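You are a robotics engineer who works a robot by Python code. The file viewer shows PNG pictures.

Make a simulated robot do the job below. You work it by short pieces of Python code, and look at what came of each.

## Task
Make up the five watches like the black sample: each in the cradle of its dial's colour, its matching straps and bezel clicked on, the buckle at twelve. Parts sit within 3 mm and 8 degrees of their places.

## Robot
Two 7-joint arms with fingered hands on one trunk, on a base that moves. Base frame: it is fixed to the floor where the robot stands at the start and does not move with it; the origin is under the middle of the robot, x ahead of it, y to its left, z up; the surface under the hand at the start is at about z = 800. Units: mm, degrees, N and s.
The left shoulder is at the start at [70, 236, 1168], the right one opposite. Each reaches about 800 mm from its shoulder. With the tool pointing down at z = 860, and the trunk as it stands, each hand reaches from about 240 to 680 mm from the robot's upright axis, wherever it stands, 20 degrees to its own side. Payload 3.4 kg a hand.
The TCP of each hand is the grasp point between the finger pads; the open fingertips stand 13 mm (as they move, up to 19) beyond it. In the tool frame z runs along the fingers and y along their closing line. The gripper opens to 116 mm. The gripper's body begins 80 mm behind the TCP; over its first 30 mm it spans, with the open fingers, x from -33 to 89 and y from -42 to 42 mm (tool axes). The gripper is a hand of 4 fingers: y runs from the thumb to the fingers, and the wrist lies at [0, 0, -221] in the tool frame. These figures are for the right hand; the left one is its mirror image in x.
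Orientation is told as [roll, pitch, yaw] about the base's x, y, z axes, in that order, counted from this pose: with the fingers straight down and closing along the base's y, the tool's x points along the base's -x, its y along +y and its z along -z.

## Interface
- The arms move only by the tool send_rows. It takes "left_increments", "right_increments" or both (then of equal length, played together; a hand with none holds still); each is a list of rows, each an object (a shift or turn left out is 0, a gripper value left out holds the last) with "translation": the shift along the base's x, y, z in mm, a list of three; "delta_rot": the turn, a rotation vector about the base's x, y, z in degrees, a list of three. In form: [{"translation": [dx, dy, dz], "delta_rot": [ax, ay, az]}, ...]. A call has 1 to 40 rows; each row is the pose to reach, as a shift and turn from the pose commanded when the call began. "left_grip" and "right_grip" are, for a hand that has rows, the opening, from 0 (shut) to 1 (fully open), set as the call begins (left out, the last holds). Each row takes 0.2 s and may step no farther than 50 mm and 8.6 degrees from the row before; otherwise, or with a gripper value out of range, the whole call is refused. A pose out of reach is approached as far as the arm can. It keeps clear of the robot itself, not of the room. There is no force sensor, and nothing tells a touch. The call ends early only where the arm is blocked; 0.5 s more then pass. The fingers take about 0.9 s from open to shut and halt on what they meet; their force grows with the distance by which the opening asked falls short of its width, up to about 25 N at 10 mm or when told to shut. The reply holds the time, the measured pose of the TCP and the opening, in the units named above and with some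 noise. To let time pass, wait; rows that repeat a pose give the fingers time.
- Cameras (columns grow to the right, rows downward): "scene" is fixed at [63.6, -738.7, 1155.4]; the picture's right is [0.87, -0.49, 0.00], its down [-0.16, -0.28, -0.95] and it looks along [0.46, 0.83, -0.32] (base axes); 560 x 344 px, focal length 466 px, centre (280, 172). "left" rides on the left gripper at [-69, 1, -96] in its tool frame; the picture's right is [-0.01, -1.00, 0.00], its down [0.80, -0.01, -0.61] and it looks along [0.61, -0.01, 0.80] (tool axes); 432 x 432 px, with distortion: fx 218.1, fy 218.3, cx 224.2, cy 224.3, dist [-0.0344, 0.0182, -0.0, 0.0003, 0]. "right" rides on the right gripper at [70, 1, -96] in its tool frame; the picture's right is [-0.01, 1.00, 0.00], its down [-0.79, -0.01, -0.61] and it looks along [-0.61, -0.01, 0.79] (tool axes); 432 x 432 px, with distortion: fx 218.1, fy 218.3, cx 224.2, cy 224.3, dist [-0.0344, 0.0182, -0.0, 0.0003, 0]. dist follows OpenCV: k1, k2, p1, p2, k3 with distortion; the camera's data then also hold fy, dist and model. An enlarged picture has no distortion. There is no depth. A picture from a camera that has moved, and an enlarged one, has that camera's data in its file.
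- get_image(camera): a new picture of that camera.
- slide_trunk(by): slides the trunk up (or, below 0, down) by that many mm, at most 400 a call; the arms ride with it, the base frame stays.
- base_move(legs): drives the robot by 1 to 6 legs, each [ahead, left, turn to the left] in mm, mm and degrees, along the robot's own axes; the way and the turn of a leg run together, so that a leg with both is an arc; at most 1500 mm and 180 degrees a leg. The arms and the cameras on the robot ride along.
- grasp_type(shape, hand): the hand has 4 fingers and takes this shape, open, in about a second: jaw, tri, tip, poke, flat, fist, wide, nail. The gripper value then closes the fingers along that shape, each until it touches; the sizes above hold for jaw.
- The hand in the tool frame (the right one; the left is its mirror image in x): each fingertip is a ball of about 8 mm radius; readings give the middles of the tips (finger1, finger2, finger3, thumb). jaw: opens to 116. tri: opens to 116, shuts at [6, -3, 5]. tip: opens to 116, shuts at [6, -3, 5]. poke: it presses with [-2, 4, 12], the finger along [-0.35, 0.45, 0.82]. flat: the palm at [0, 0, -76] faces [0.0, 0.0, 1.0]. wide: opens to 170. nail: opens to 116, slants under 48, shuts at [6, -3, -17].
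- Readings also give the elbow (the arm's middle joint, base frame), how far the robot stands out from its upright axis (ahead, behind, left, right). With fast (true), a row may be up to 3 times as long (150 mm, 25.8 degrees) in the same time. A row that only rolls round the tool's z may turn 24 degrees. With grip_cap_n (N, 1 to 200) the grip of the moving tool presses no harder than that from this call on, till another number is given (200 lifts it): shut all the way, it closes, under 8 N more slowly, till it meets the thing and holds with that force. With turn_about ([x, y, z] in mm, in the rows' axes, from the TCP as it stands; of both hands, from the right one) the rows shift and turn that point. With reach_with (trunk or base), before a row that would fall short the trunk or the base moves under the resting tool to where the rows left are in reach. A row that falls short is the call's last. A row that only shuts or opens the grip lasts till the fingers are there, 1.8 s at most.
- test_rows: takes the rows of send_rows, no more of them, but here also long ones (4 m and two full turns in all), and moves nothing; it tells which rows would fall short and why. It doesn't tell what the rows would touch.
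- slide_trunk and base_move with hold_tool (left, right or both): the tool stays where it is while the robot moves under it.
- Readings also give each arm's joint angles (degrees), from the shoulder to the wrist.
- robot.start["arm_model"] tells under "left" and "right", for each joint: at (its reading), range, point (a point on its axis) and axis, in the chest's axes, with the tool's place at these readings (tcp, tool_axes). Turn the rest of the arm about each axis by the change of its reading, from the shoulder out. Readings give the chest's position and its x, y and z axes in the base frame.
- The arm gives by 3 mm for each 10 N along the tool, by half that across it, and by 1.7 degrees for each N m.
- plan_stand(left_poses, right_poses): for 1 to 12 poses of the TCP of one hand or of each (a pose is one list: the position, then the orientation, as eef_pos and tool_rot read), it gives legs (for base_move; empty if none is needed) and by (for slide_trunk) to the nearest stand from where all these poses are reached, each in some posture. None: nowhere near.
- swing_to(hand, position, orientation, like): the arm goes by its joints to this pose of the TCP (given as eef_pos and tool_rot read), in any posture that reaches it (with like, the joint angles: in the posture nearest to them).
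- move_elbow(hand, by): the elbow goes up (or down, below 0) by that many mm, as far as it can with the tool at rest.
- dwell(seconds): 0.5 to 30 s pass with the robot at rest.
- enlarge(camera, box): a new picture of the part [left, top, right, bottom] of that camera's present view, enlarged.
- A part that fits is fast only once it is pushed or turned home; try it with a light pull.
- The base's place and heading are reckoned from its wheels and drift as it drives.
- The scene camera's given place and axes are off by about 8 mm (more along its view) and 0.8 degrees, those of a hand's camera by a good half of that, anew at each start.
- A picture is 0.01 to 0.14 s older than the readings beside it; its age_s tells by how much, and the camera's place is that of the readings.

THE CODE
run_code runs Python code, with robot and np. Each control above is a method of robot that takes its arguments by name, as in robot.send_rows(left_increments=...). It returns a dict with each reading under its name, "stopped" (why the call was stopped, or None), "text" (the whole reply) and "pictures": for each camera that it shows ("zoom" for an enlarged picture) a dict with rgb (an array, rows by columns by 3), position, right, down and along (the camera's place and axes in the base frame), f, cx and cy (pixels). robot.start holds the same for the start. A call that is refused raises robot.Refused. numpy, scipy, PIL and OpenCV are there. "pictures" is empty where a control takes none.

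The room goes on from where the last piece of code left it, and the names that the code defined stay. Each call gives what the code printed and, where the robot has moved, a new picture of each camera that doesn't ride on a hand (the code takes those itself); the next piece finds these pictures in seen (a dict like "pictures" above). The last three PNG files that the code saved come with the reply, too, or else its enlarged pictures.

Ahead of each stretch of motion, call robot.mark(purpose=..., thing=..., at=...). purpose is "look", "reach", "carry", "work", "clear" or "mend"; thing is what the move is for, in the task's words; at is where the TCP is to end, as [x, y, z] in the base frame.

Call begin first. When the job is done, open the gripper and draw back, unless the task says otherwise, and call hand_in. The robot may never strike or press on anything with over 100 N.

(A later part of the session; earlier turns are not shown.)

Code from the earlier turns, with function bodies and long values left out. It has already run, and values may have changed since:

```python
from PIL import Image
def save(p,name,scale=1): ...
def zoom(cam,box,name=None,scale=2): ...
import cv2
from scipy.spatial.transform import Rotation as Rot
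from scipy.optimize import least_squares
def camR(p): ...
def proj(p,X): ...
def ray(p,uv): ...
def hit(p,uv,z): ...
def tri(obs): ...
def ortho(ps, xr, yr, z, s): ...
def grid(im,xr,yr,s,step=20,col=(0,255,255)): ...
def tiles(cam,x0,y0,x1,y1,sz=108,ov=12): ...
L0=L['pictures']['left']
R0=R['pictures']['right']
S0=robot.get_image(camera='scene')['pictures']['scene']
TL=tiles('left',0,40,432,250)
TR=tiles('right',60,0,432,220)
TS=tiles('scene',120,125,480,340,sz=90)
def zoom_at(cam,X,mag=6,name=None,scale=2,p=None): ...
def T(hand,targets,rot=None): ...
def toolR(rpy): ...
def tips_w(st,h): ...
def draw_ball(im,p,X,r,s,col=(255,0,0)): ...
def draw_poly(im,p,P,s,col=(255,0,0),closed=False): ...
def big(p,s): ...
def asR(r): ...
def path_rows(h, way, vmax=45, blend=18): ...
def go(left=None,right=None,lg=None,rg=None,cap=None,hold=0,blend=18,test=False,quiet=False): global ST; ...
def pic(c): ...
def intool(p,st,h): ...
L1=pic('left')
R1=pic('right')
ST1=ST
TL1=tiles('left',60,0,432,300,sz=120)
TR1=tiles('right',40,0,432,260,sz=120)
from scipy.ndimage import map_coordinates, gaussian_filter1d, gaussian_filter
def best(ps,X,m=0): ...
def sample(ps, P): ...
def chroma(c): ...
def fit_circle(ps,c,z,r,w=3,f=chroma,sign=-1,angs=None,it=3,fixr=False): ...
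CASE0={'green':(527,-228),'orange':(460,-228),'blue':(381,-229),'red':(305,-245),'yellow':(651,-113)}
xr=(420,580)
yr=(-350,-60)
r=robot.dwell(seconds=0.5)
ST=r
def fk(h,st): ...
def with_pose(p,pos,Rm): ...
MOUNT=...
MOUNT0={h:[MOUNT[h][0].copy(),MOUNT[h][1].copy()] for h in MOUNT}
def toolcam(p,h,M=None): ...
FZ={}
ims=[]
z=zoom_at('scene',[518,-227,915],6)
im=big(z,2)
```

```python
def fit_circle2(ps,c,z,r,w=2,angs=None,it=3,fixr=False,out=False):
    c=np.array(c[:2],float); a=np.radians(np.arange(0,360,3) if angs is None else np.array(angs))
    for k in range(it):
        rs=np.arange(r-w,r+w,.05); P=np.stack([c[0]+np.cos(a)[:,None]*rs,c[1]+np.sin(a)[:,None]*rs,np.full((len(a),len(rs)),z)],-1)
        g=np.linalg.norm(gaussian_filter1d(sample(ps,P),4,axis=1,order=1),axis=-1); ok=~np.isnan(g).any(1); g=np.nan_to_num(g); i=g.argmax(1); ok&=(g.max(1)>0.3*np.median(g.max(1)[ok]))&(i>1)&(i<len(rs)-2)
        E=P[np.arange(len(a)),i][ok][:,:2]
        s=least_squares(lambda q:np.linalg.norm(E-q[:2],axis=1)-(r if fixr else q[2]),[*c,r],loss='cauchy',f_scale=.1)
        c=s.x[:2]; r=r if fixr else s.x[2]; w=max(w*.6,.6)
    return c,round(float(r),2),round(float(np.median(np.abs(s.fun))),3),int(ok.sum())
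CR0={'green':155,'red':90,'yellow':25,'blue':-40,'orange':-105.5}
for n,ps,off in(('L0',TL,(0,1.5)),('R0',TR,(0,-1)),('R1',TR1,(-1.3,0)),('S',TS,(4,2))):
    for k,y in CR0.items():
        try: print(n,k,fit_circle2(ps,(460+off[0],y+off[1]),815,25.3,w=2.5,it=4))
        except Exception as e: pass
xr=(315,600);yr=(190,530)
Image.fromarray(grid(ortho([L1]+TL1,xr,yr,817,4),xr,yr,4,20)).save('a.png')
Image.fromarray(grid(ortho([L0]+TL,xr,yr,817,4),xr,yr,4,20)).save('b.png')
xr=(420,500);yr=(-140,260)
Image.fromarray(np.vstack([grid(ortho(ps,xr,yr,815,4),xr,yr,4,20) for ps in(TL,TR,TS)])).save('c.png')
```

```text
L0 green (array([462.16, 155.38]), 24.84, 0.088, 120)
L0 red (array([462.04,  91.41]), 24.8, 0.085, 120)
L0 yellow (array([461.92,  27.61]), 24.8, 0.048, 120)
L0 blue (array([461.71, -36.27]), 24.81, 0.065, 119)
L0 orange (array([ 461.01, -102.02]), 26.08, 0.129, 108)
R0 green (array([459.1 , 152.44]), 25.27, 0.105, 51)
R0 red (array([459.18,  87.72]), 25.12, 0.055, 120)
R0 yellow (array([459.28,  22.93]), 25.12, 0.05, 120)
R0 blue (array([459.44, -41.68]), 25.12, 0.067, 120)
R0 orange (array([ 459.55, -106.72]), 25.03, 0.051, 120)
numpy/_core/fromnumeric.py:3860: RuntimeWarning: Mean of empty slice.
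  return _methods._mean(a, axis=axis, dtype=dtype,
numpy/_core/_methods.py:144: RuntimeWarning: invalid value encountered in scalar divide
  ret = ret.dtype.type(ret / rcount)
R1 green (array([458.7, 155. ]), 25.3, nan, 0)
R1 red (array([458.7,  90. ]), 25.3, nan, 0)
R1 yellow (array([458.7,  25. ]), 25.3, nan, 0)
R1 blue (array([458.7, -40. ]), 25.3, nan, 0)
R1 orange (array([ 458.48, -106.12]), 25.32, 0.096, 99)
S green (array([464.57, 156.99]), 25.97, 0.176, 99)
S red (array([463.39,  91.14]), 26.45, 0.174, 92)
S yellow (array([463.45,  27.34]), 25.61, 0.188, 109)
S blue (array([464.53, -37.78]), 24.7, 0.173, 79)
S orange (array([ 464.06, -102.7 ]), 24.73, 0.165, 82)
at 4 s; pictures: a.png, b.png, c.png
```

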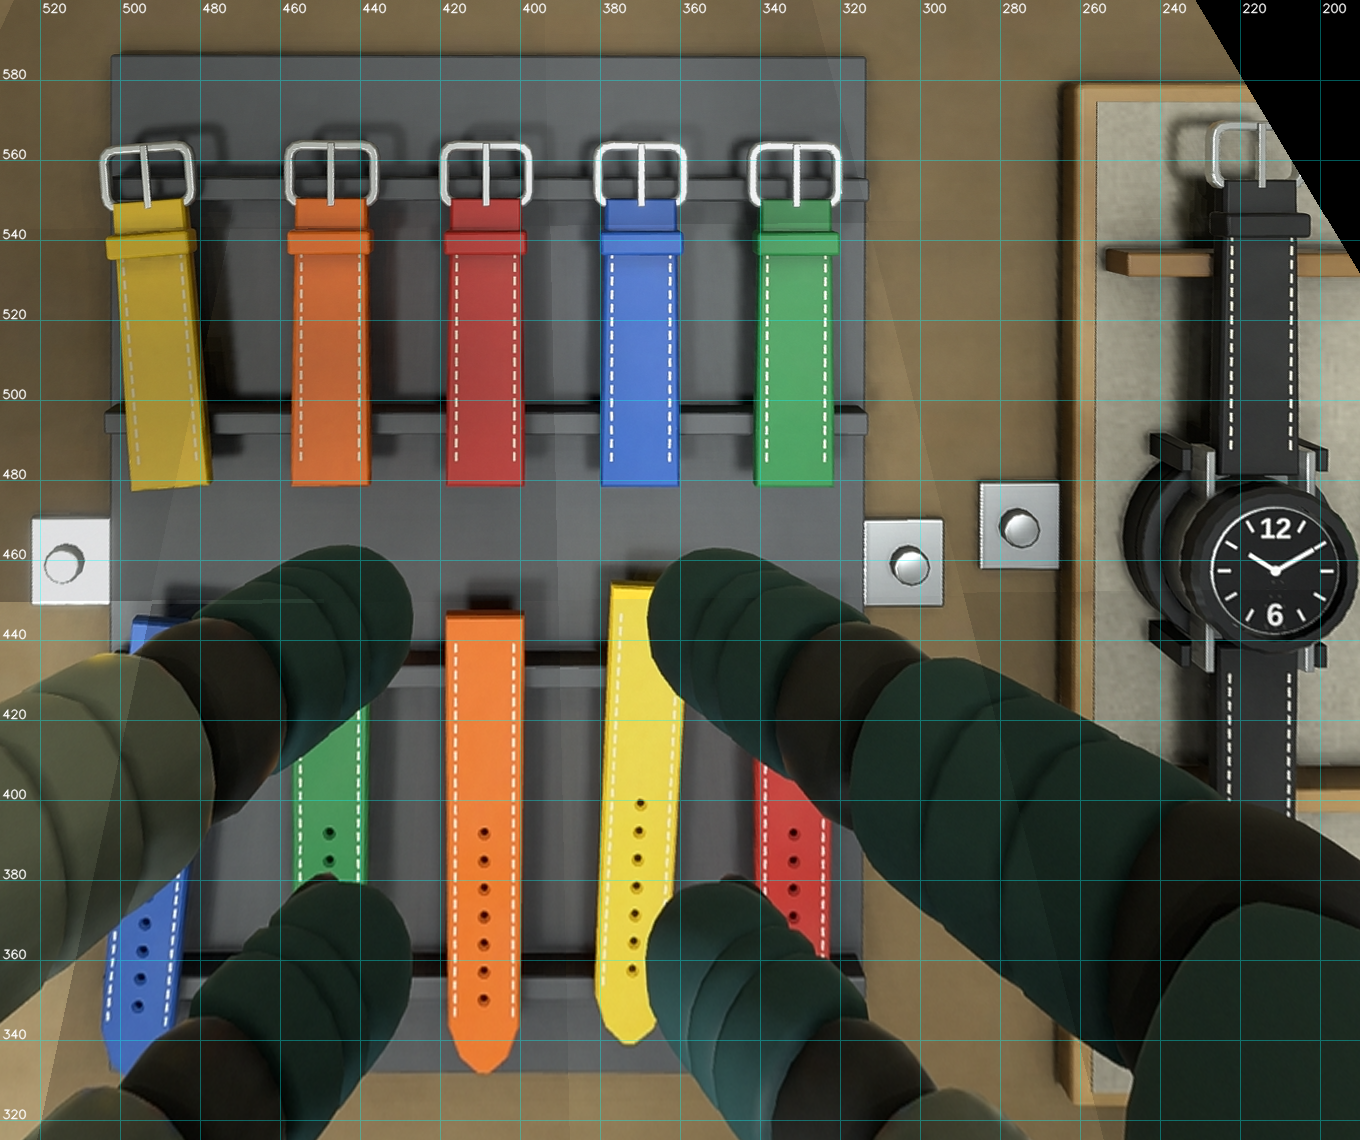

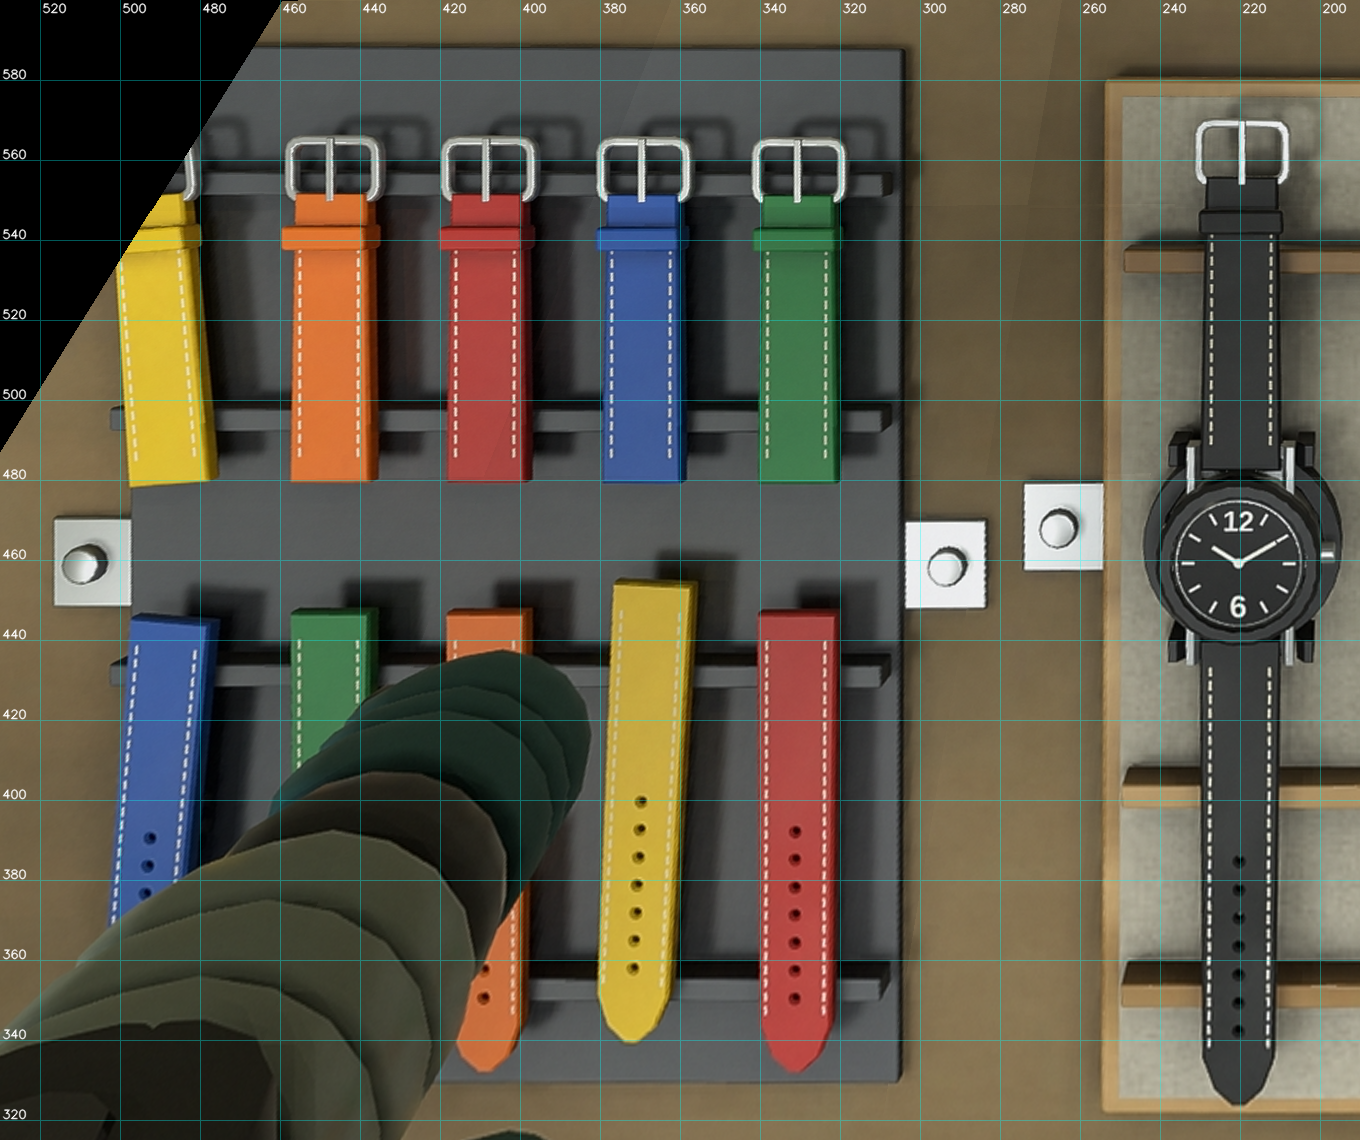

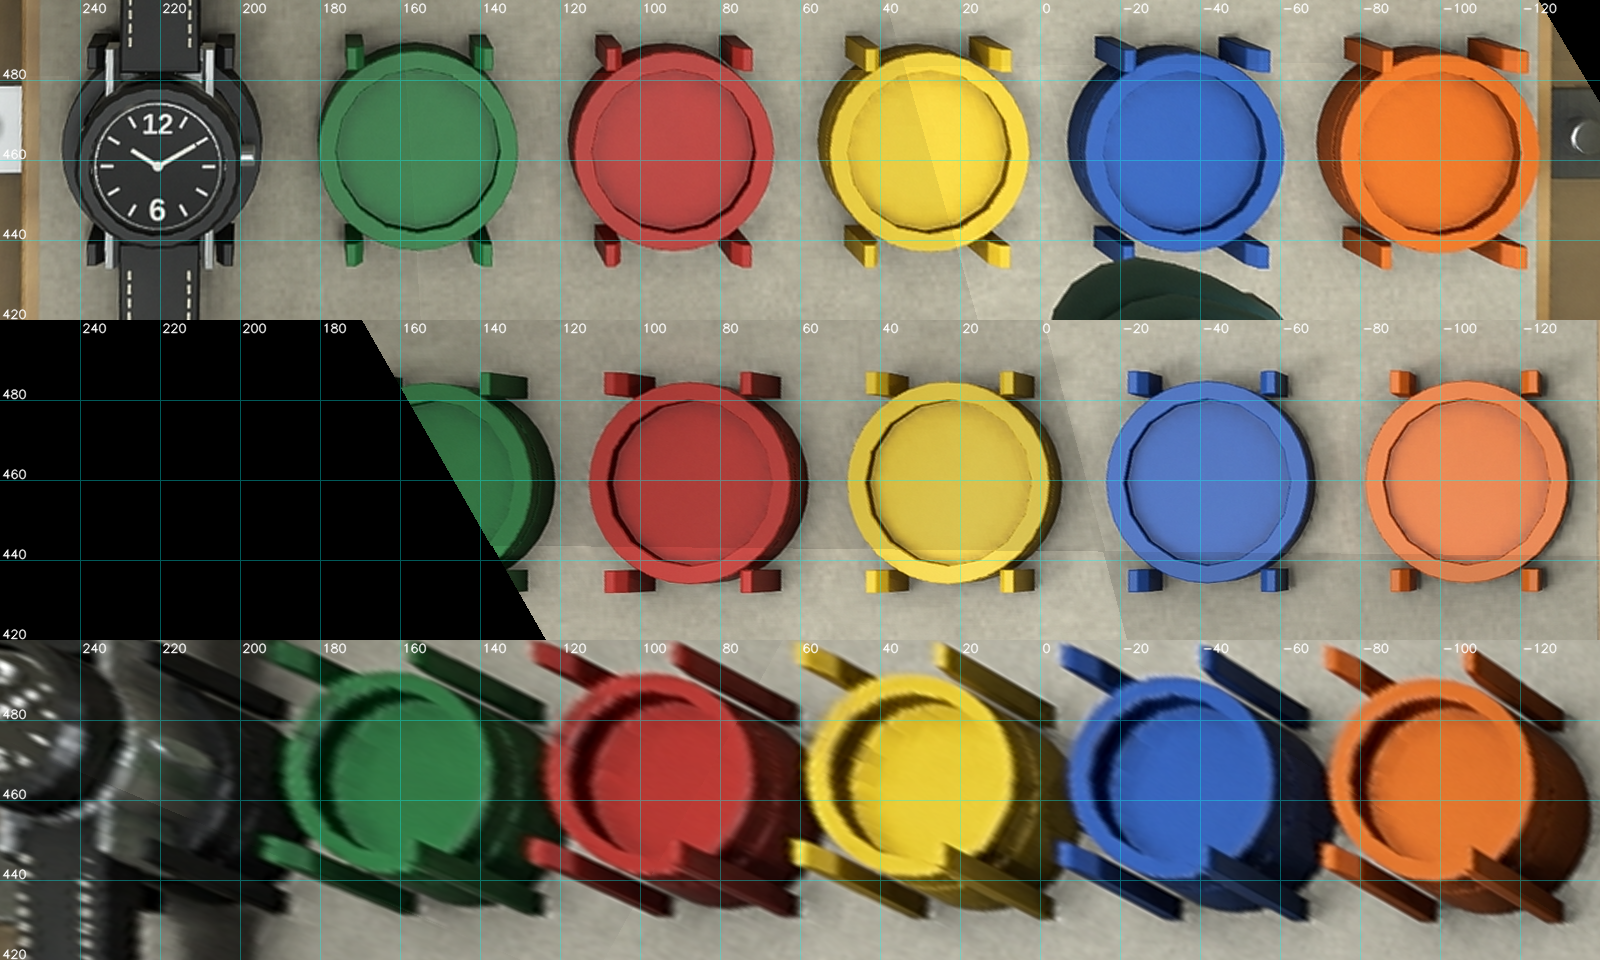

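```python
def patch(ps,c,z,hx,hy,s=8):
    xs=c[0]+hx-(np.arange(int(2*hx*s))+.5)/s; ys=c[1]+hy-(np.arange(int(2*hy*s))+.5)/s
    Y,X=np.meshgrid(ys,xs); return np.nan_to_num(sample(ps,np.stack([X,Y,np.full_like(X,z)],-1))).astype(np.float32)
def match(tpl,ps,c,z,w=3,s=8):
    hx,hy=tpl.shape[0]/s/2,tpl.shape[1]/s/2
    im=patch(ps,c,z,hx+w,hy+w,s); m=cv2.matchTemplate(im if tpl.ndim==3 else im.min(-1),tpl,cv2.TM_CCOEFF_NORMED)
    i,j=np.unravel_index(m.argmax(),m.shape); i=min(max(i,1),m.shape[0]-2); j=min(max(j,1),m.shape[1]-2)
    di=.5*(m[i-1,j]-m[i+1,j])/(m[i-1,j]-2*m[i,j]+m[i+1,j]); dj=.5*(m[i,j-1]-m[i,j+1])/(m[i,j-1]-2*m[i,j]+m[i,j+1])
    return np.array([c[0]+w-(i+di)/s,c[1]+w-(j+dj)/s]),round(float(m.max()),2)
VIEW={'L0':(L0,TL,'left',robot.start),'L1':(L1,TL1,'left',ST1),'R0':(R0,TR,'right',robot.start),'R1':(R1,TR1,'right',ST1),'S':(S0,TS,'scene',None)}
OBS=[]
def addobs(v,name,c,z,sig=1.):
    p=VIEW[v][0]; d=np.array([c[0],c[1],z])-p['position']; D=np.linalg.norm(d); OBS.append((v,name,camR(p)@d/D,sig,np.array([c[0],c[1],z])))
for k,c in {'green':(462.16,155.38),'red':(462.04,91.41),'yellow':(461.92,27.61),'blue':(461.71,-36.27)}.items(): addobs('L0','cr_'+k,c,815)
for k,c in {'red':(459.18,87.72),'yellow':(459.28,22.93),'blue':(459.44,-41.68),'orange':(459.55,-106.72)}.items(): addobs('R0','cr_'+k,c,815)
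f=fit_circle2(TL,(461.6,-99.8),815,24.8,w=.8,angs=np.arange(170,370,3),fixr=True);print(f); addobs('L0','cr_orange',f[0],815,2)
f=fit_circle2(TR1,(458.5,-106),815,25.3,w=1,angs=np.arange(-170,10,3),fixr=True);print(f); addobs('R1','cr_orange',(458.48,-106.12),815,3)
for k,c in {'green':(467,164),'red':(466.5,99),'yellow':(466,34),'blue':(465.5,-31.5),'orange':(465,-97)}.items():
    f=fit_circle2(TS,c,815,25.2,w=1.5,it=4); print(k,f); addobs('S','cr_'+k,f[0],815,2)
for k,c in {'green':(526.31,-227.92),'orange':(459.73,-228.06),'yellow':(648.8,-113.5)}.items(): addobs('R0','di_'+k,c,814)
for k,c in {'green':(525.63,-228.93),'orange':(458.7,-229.07)}.items(): addobs('R1','di_'+k,c,814)
for k,c in {'green':(528.21,-223.26),'orange':(462.16,-222.94),'blue':(385.19,-223.81),'red':(308.4,-240.65),'yellow':(651.53,-109.36)}.items(): addobs('S','di_'+k,c,814,3 if k in('green','yellow') else 1)
for k,c in {'b_green':(490,331.3),'b_blue':(490,370),'b_red':(490,408.7),'b_orange':(490,447.5),'b_yellow':(490,488.3),'bk_green':(530,331.3),'bk_orange':(530,447.5),'t_red':(386,331.5)}.items():
    t=patch(TL1,c,817,8,8.5).min(-1); m=match(t,TL,c,817,w=1.6); print(k,m)
    if m[1]>.6: addobs('L1','st_'+k,c,817); addobs('L0','st_'+k,m[0],817)
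c=(372,370.8);t=patch(TL,(392,370),817,12,5).min(-1);m=match(t,TL1,(392,370),817,w=2);print(m);addobs('L0','st_ty',(392,370),817);addobs('L1','st_ty',m[0],817,1.5)
t=patch(TL,(461,220.8),826,10,10).min(-1);m=match(t,TL1,(461.5,220),826,w=3);print(m);addobs('L0','di0',(461,220.8),826);addobs('L1','di0',m[0],826)
m=match(cv2.GaussianBlur(t,(0,0),4),TS,(468,233),826,w=8);print(m);addobs('S','di0',m[0],826,3)
# washer plate corners (R0,R1)
for v,ps in(('R0',TR),('R1',TR1)):
    for k,c in(('blue',(459.5,-317.8)),('red',(516,-317.8))):
        cc=np.array(c)+((-1,-1) if v=='R1' else (0,0)); f=fit_circle(ps,cc,814,20,w=2); print(v,k,f)
```

```text
(array([ 461.55, -100.04]), 24.8, 0.053, 67)
(array([ 458.51, -106.15]), 25.3, 0.097, 60)
green (array([466.94, 162.81]), 25.57, 0.105, 115)
red (array([466.3 ,  97.47]), 25.57, 0.13, 117)
yellow (array([466.  ,  32.31]), 25.43, 0.118, 112)
blue (array([465.44, -32.86]), 25.45, 0.094, 115)
orange (array([464.9 , -97.98]), 25.52, 0.134, 116)
b_green (array([490.9 , 331.16]), 0.98)
b_blue (array([490.92, 369.96]), 0.97)
b_red (array([490.98, 408.8 ]), 0.97)
b_orange (array([491.04, 447.77]), 0.96)
b_yellow (array([491.08, 488.81]), 0.95)
bk_green (array([530.97, 331.18]), 0.97)
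bk_orange (array([531.1 , 447.79]), 0.94)
t_red (array([386.63, 331.24]), 0.95)
(array([391.3 , 370.17]), 0.89)
(array([459.96, 219.35]), 0.99)
(array([466.58, 230.12]), 0.85)
R0 blue (array([ 459.74, -317.98]), np.float64(20.28207984055828), np.float64(0.09063893677917179))
R0 red (array([ 515.74, -317.55]), np.float64(20.589507441533232), np.float64(0.14700870056563708))
R1 blue (array([ 458.72, -319.45]), np.float64(20.22538798659105), np.float64(0.09978510976807264))
R1 red (array([ 514.88, -318.57]), np.float64(21.06137300564928), np.float64(0.14521479161434314))
at 4 s; pictures: none, as the robot has not moved
```

```python
def tip_edges(ps,h,X,M,w=2.2,span=(-25,100)):
    ps=[toolcam(p,h,M) for p in ps]; o=M[0]; d=X-o; D=np.linalg.norm(d); d/=D
    a=np.array([0,-np.sign(X[1]),0.]); a-=d*(a@d); a/=np.linalg.norm(a); b=np.cross(d,a); b*=np.sign(b@(-M[1][1]))
    t=np.radians(np.arange(span[0],span[1],5))[:,None,None]; rs=np.arange(7.7-w,7.7+w,.04)[None,:,None]
    P=X+rs*(np.cos(t)*a+np.sin(t)*b); c=sample(ps,P)
    g=np.linalg.norm(gaussian_filter1d(np.log(c+10),3,axis=1,order=1),axis=-1); ok=~np.isnan(g).any(1); i=np.nan_to_num(g).argmax(1)
    E=P[np.arange(len(i)),i][ok&(i>2)&(i<rs.size-3)]; r=(E-o)@M[1].T; return r/np.linalg.norm(r,axis=1)[:,None]
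Mi={'left':[np.array([-69.06,.2,-96.44]),MOUNT0['left'][1]],'right':[np.array([69.0,5.3,-96.4]),MOUNT0['right'][1]]}
TIPS=[]
for h in('left','right'):
    for i in range(4):
        z,X=FZ[h,i]; Xn=np.array([np.sign(X[0])*19,np.sign(X[1])*np.abs(np.array(ST[h+'_fingertips'])[:,1]).mean(),5.])
        far=(X[0]>0)==(h=='left')
        TIPS.append((h,Xn,tip_edges([z],h,Xn,Mi[h],span=(-30,80 if far else 100))))
        X=np.array(robot.start[h+'_fingertips'][i]); Xn=np.array([np.sign(X[0])*19,np.sign(X[1])*66,5.])
        TIPS.append((h,Xn,tip_edges(([L0]+TL) if h=='left' else ([R0]+TR),h,Xn,Mi[h],span=(-5,100))))
def rv(x): return Rot.from_rotvec(np.radians(x)).as_matrix()
def ba(sv=1.0,use_cam=False,show=True):
    names=sorted({o[1] for o in OBS}); views=[v for v in VIEW if v!='S']
    X0=np.array([np.mean([o[4] for o in OBS if o[1]==n],0) for n in names])
    def unpack(q):
        M={h:[MOUNT0[h][0]+q[6*i:6*i+3],rv(q[6*i+3:6*i+6])@MOUNT0[h][1]] for i,h in enumerate(('left','right'))}
        C={'S':(S0['position']+q[12:15],rv(q[15:18])@camR(S0))}; k=21
        for v in views:
            p,_,h,st=VIEW[v]; Rt=camR(p).T@MOUNT0[h][1]
            C[v]=(np.array(st[h+'_eef_pos'])+q[k:k+3]+Rt@M[h][0],M[h][1]@(rv(q[k+3:k+6])@Rt).T); k+=6
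        return M,C,X0+q[k:].reshape(-1,3)
    def res(q,parts=False):
        M,C,X=unpack(q); ix={n:i for i,n in enumerate(names)}; r=[]
        for v,n,d,s,_ in OBS:
            e=C[v][1]@(X[ix[n]]-C[v][0]); e/=np.linalg.norm(e); r+=list((e-d)/(s*(.00025 if v=='S' else .0005)))
        ro=np.array(r); rt=[]
        for h,Xn,E in TIPS:
            c=M[h][1]@(Xn+[0,0,q[19]]-M[h][0]); rt+=list((np.linalg.norm(np.cross(E,c),axis=1)-7.7-q[18])/.8)
        pr=list(q[0:3]/3)+list(q[3:6]/.4)+list(q[6:9]/3)+list(q[9:12]/.4)+list(q[12:15]/8)+list(q[15:18]/.7)+[q[18]/.5,q[19]/.5,q[20]]
        k=21
        for v in views: pr+=list(q[k:k+3]/sv)+list(q[k+3:k+6]/.06); k+=6
        for g in('cr_','di_','st_'):
            z=np.array([X[i,2] for n,i in ix.items() if n.startswith(g)]); pr+=list((z-z.mean())/.05)
        cr=np.array([X[ix['cr_'+c]] for c in CR0]); pr+=list((np.diff(cr[:,:2],2,axis=0)/.05).ravel())
        return (ro,np.array(rt),np.array(pr)) if parts else np.concatenate([ro,rt,pr])
    s=least_squares(res,np.zeros(21+6*len(views)+X0.size),loss='soft_l1'); M,C,X=unpack(s.x)
    if show:
        cov=np.sqrt(np.diag(np.linalg.inv(s.jac.T@s.jac)))
        print([round(float(np.sqrt((a**2).mean())),2) for a in res(s.x,True)])
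        print('L',M['left'][0],s.x[3:6],'+-',cov[:6],'\nR',M['right'][0],s.x[9:12],'+-',cov[6:12],'\nS',s.x[12:18],'tip',s.x[18:20])
        for i,v in enumerate(views): print(v,s.x[21+6*i:27+6*i])
        for n,x in zip(names,X): print(n,x)
    return M,C,dict(zip(names,X))
M,C,PT=ba()
```

```text
[0.14, 0.52, 0.35]
L [-70.97   0.13 -97.47] [ 0.27 -0.18  0.13] +- [0.35 0.33 0.62 0.16 0.13 0.09] 
R [ 67.17   4.85 -94.78] [ 0.26 -0.14 -0.15] +- [0.43 0.39 0.63 0.23 0.15 0.09] 
S [ 4.02  1.39 -0.66  0.11  0.16  0.18] tip [-0.35 -0.01]
L0 [-0.43 -0.1   0.03 -0.02  0.    0.01]
L1 [-0.32  0.36  0.07  0.01 -0.   -0.03]
R0 [-0.1   0.27 -0.39  0.    0.   -0.  ]
R1 [ 1.11 -0.6   0.28 -0.   -0.01 -0.01]
cr_blue [462.61 -39.14 816.75]
cr_green [462.44 152.82 816.75]
cr_orange [ 462.66 -103.13  816.74]
cr_red [462.5   88.83 816.75]
cr_yellow [462.55  24.85 816.74]
di0 [461.22 218.22 828.15]
di_blue [ 386.2  -224.38  813.73]
di_green [ 528.85 -223.01  813.73]
di_orange [ 462.88 -223.1   813.73]
di_red [ 309.79 -241.47  813.73]
di_yellow [ 650.74 -109.66  813.73]
st_b_blue [489.97 368.46 816.76]
st_b_green [490.08 329.47 816.76]
st_b_orange [489.77 446.52 816.76]
st_b_red [489.87 407.44 816.76]
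st_b_yellow [489.65 487.6  816.76]
st_bk_green [530.4  329.63 816.75]
st_bk_orange [530.06 446.6  816.76]
st_t_red [384.97 329.25 816.76]
st_ty [390.25 368.3  816.76]
at 4 s; pictures: none, as the robot has not moved
```

```python
def cal(p,h,st=None):
    if h=='scene': return with_pose(p,*C['S'])
    st=st or ST; Rt=camR(p).T@MOUNT0[h][1]
    q=with_pose(p,np.array(st[h+'_eef_pos'])+Rt@M[h][0],M[h][1]@Rt.T); q['Rt']=Rt; q['tcp']=np.array(st[h+'_eef_pos']); return q
def calv(v): return [with_pose(p,*C[v]) for p in [VIEW[v][0]]+VIEW[v][1]]
def zat(h,X,mag=6):
    return cal(zoom_at(h,X,mag,p=cal(pic(h),h)),h)
def circ(r,z,c=(0,0)):
    t=np.linspace(0,2*np.pi,73); return np.stack([c[0]+r*np.cos(t),c[1]+r*np.sin(t),np.full_like(t,z)],-1)
def boxw(x0,x1,y0,y1,z0,z1):
    r=lambda z:np.array([[x0,y0,z],[x1,y0,z],[x1,y1,z],[x0,y1,z],[x0,y0,z]],float)
    return [r(z0),r(z1)]+[np.array([[x,y,z0],[x,y,z1]],float) for x in(x0,x1) for y in(y0,y1)]
def case_w():
    W=[circ(20,0),circ(20,9.5),circ(16,9.5),circ(15,14)]
    for sx in(1,-1):
        for sy in(1,-1): W+=boxw(sx*15,sx*27.5,sy*10.5,sy*13.2,3,9.5)
        W.append(np.array([[sx*26.5,-10.5,4.5],[sx*26.5,10.5,4.5]]))
    return W
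def cradle_w():
    W=[circ(25,816.75),circ(20.7,816.75),circ(20.7,814),circ(25,807)]
    for sx in(1,-1):
        for sy in(1,-1): W+=boxw(sx*21.5,sx*27.5,sy*14,sy*18.3,807,821.5)
    return W
def place_w(W,c,yaw=0,z=0): return [w@rv([0,0,yaw]).T+[c[0],c[1],z] for w in W]
def overlay(z,Ws,s=2.5,col=(255,0,255)):
    im=big(z,s)
    for w in Ws: draw_poly(im,z,w,s,col)
    return im
z=zat('scene',[330,-270,808]); 
Image.fromarray(overlay(z,place_w(case_w(),PT['di_red'],-14,799.73)+[circ(20,809,(347,-313)),circ(20,814,(347,-313)),circ(16.5,814,(347,-313))],2.8)).save('a.png')
z=zat('scene',[462,-80,815]); 
Image.fromarray(overlay(z,place_w(cradle_w(),PT['cr_orange']),2.8)).save('b.png')
z=zat('right',[529,-223,810]); 
Image.fromarray(overlay(z,place_w(case_w(),PT['di_green'],8,799.73),2.5)).save('c.png')
```

```text
at 4 s; pictures: a.png, b.png, c.png
```

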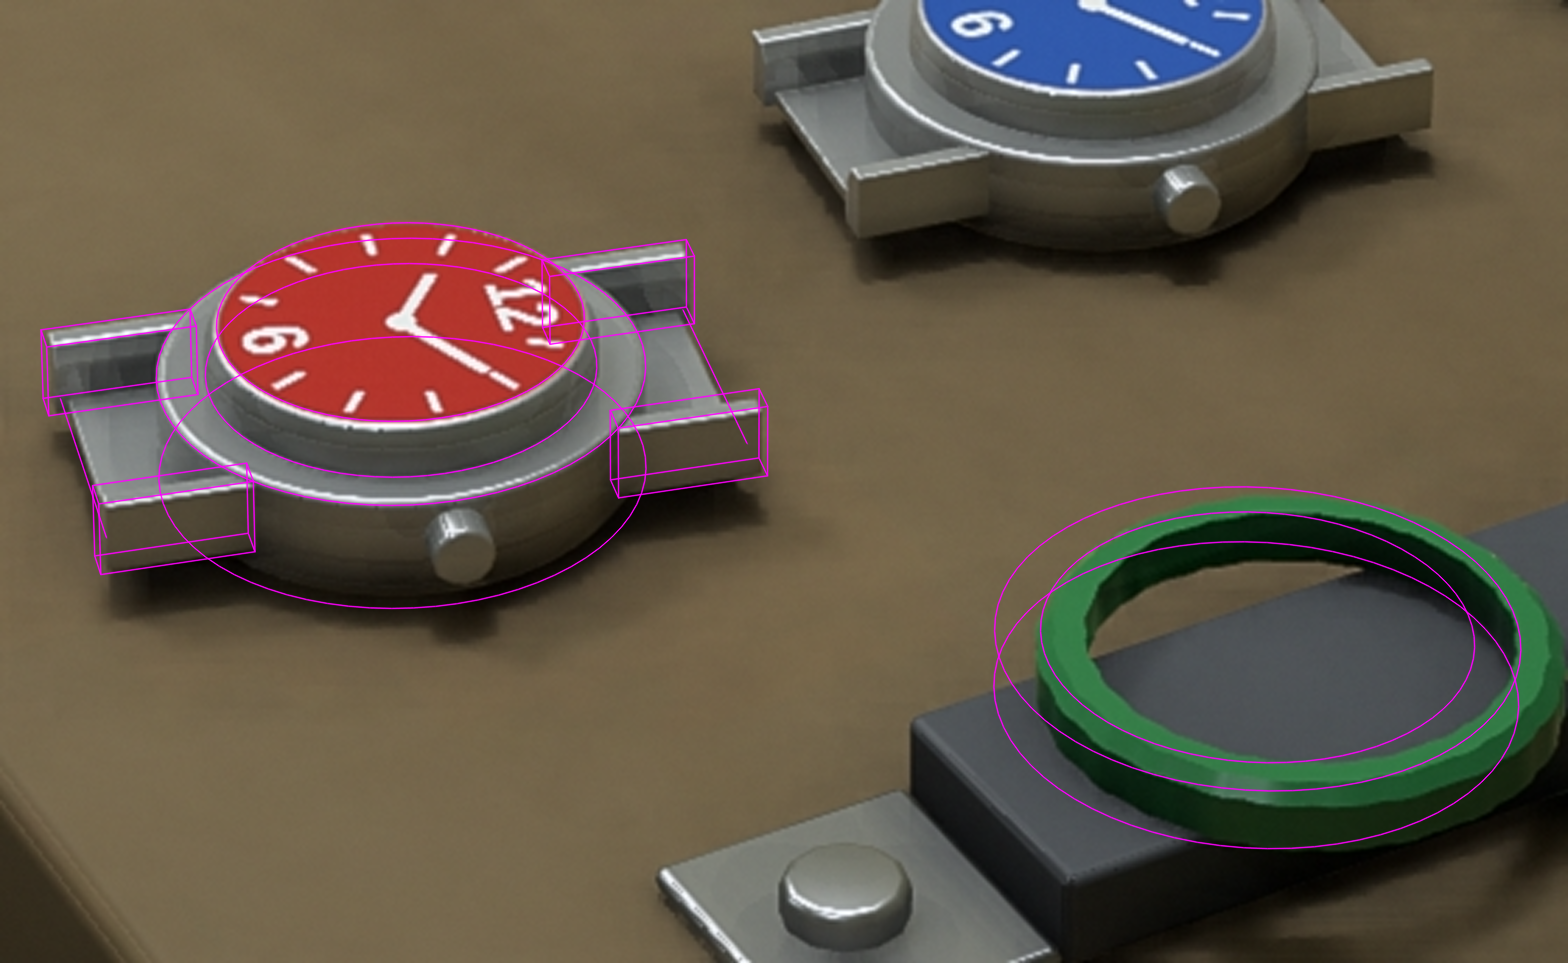

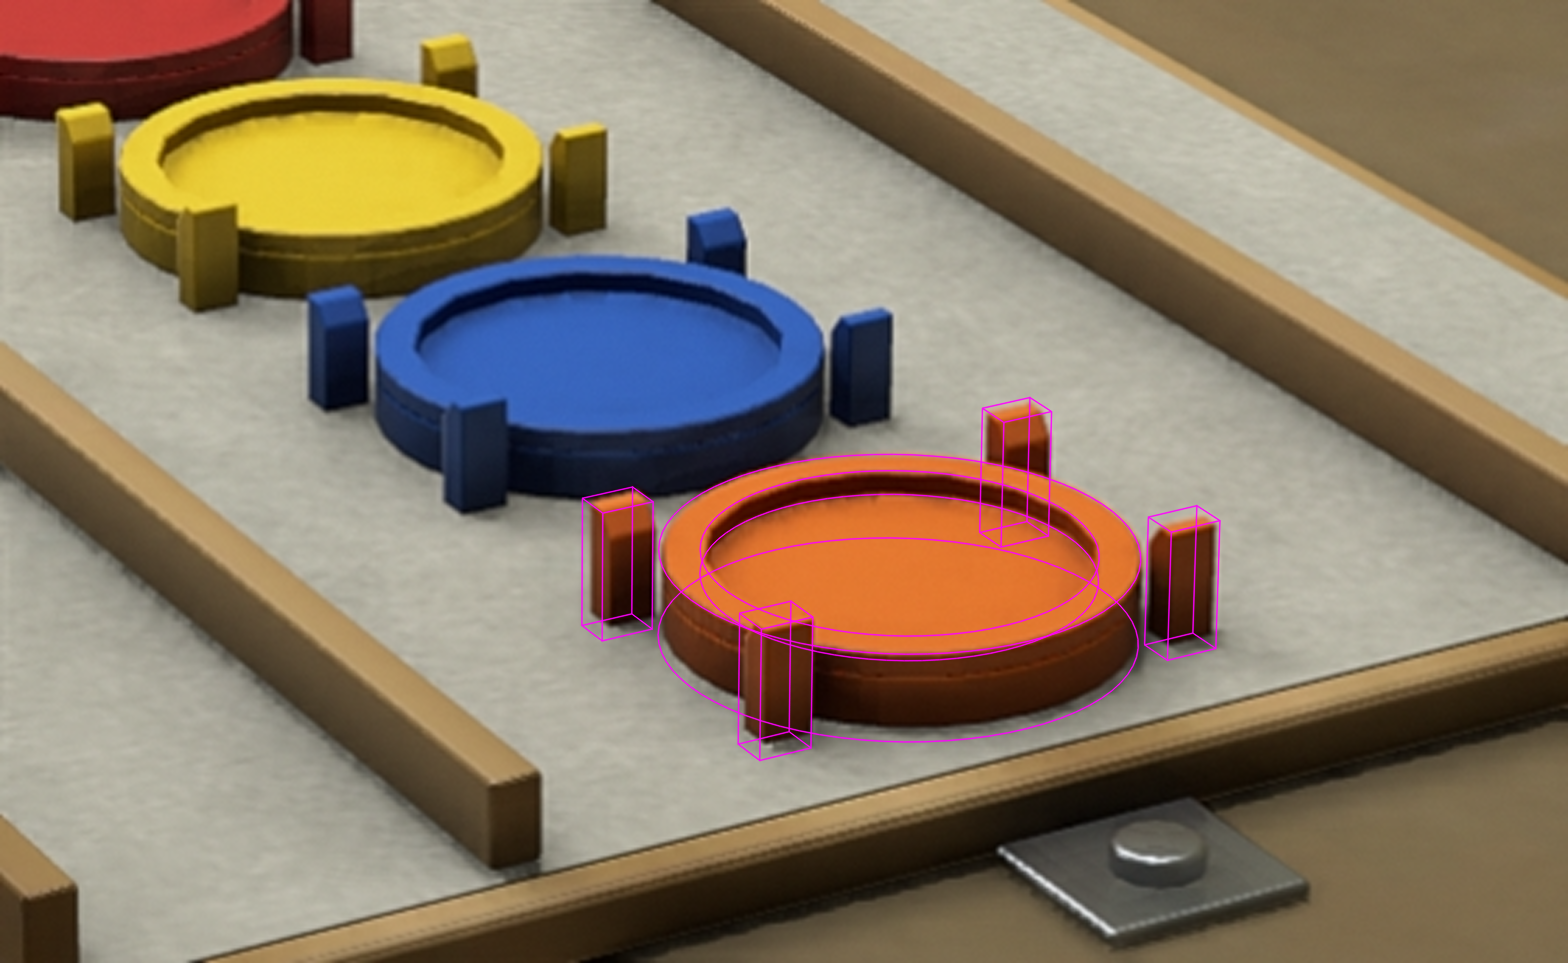

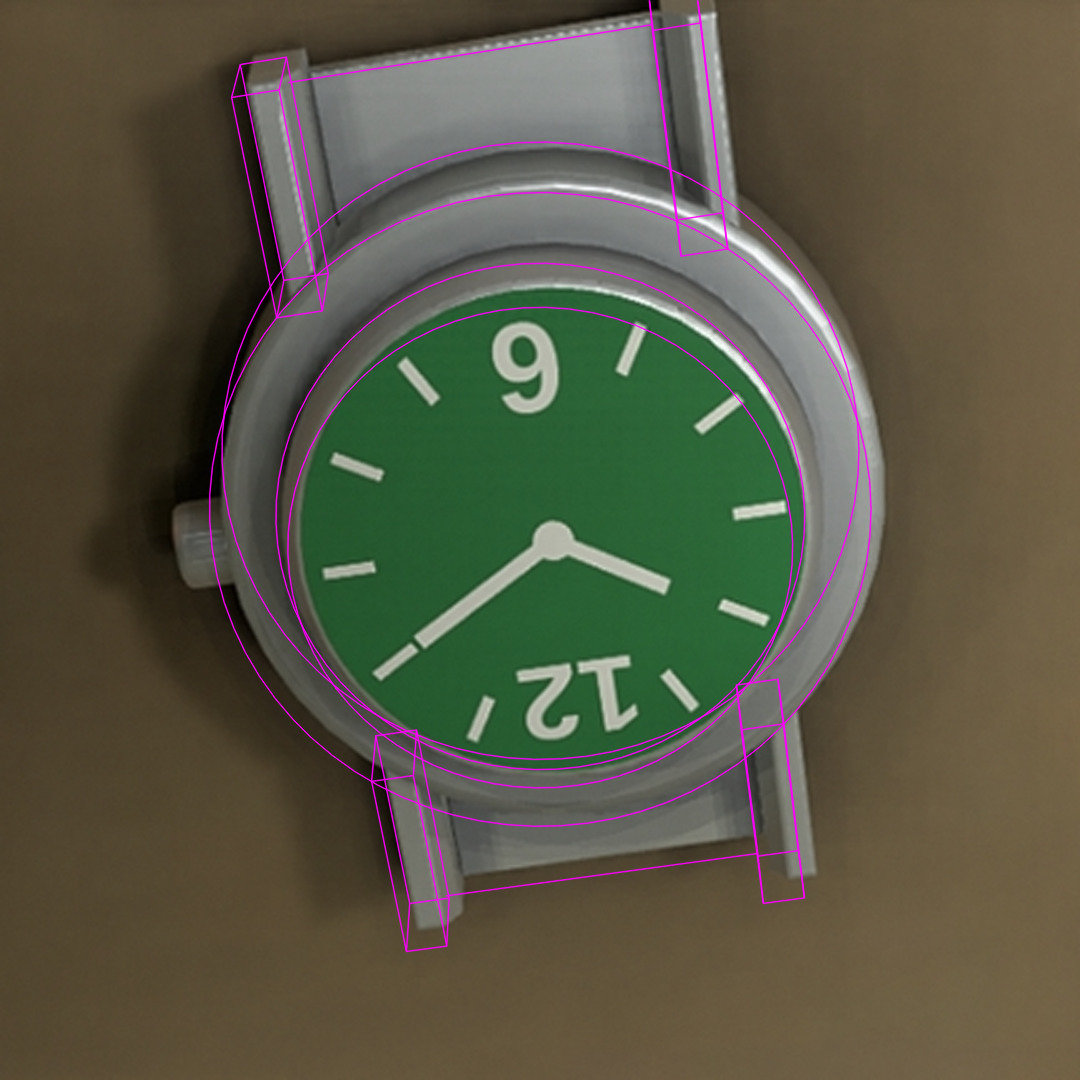

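```python
def dial_yaw(ps,c,z,y0,dark=False):
    rs=np.arange(11.8,13.4,.2); a=np.radians(np.arange(0,360,.25))
    P=np.stack([c[0]+np.cos(a)[:,None]*rs,c[1]+np.sin(a)[:,None]*rs,np.full((len(a),len(rs)),z)],-1); s=sample(ps,P)
    g=(-s.max(-1) if dark else s.min(-1)).mean(1); g=gaussian_filter1d(np.nan_to_num(g,nan=np.nanmedian(g)),5,mode='wrap')
    ys=np.arange(y0-14,y0+14,.05); sc=[sum(np.interp((y+30*k)%360,np.degrees(a),g) for k in(1,2,3,4,5,7,8,9,10,11)) for y in ys]
    return round(float(ys[np.argmax(sc)]),2)
cS,cR0,cR1,cL0,cL1=[calv(v) for v in('S','R0','R1','L0','L1')]
Y0={'green':8,'orange':12,'blue':-5,'red':-14,'yellow':44}; CASE={}
for k in Y0:
    c=PT['di_'+k]; ys=[dial_yaw(cS[1:],c,c[2],Y0[k],k=='yellow')]
    if k in('green','orange','yellow'): ys.append(dial_yaw(cR0[1:],c,c[2],Y0[k],k=='yellow'))
    if k in('green','orange'): ys.append(dial_yaw(cR1[1:],c,c[2],Y0[k]))
    print(k,c,ys); CASE[k]=(c,ys[-1])
print('sample',dial_yaw(cL0[1:],PT['di0'],828.15,0),fit_circle(cL0[1:],PT['di0'],828.15,15.2,w=1,f=lambda c:c.min(-1),sign=1))
xr=(280,620);yr=(-345,-195)
Image.fromarray(np.hstack([grid(ortho(ps,xr,yr,814,3.5),xr,yr,3.5,20) for ps in(cS,cR0,cR1)])).save('a.png')
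xr=(310,590);yr=(170,270)
Image.fromarray(np.hstack([grid(ortho(ps,xr,yr,823,4.5),xr,yr,4.5,10) for ps in(cL0,cL1,cS)])).save('b.png')
z=zat('scene',[462,217,822]); 
W=place_w(case_w(),(462.35,216.8),0,814.15)+boxw(482.5,555,206.8,226.8,819,823)+boxw(330,442,206.8,226.8,819,823)+[circ(20,823.9,(462.35,216.8)),circ(20,829,(462.35,216.8))]
Image.fromarray(overlay(z,W,2.8)).save('c.png')
```

```text
green [ 528.85 -223.01  813.73] [8.0, 8.0, 8.0]
orange [ 462.88 -223.1   813.73] [12.0, 12.0, 12.0]
blue [ 386.2  -224.38  813.73] [-9.0]
red [ 309.79 -241.47  813.73] [-14.0]
yellow [ 650.74 -109.66  813.73] [47.0, 47.25]
sample 8.5 (array([461.6 , 217.54]), np.float64(15.810117894937449), np.float64(0.1929413739577166))
at 4 s; pictures: a.png, b.png, c.png
```

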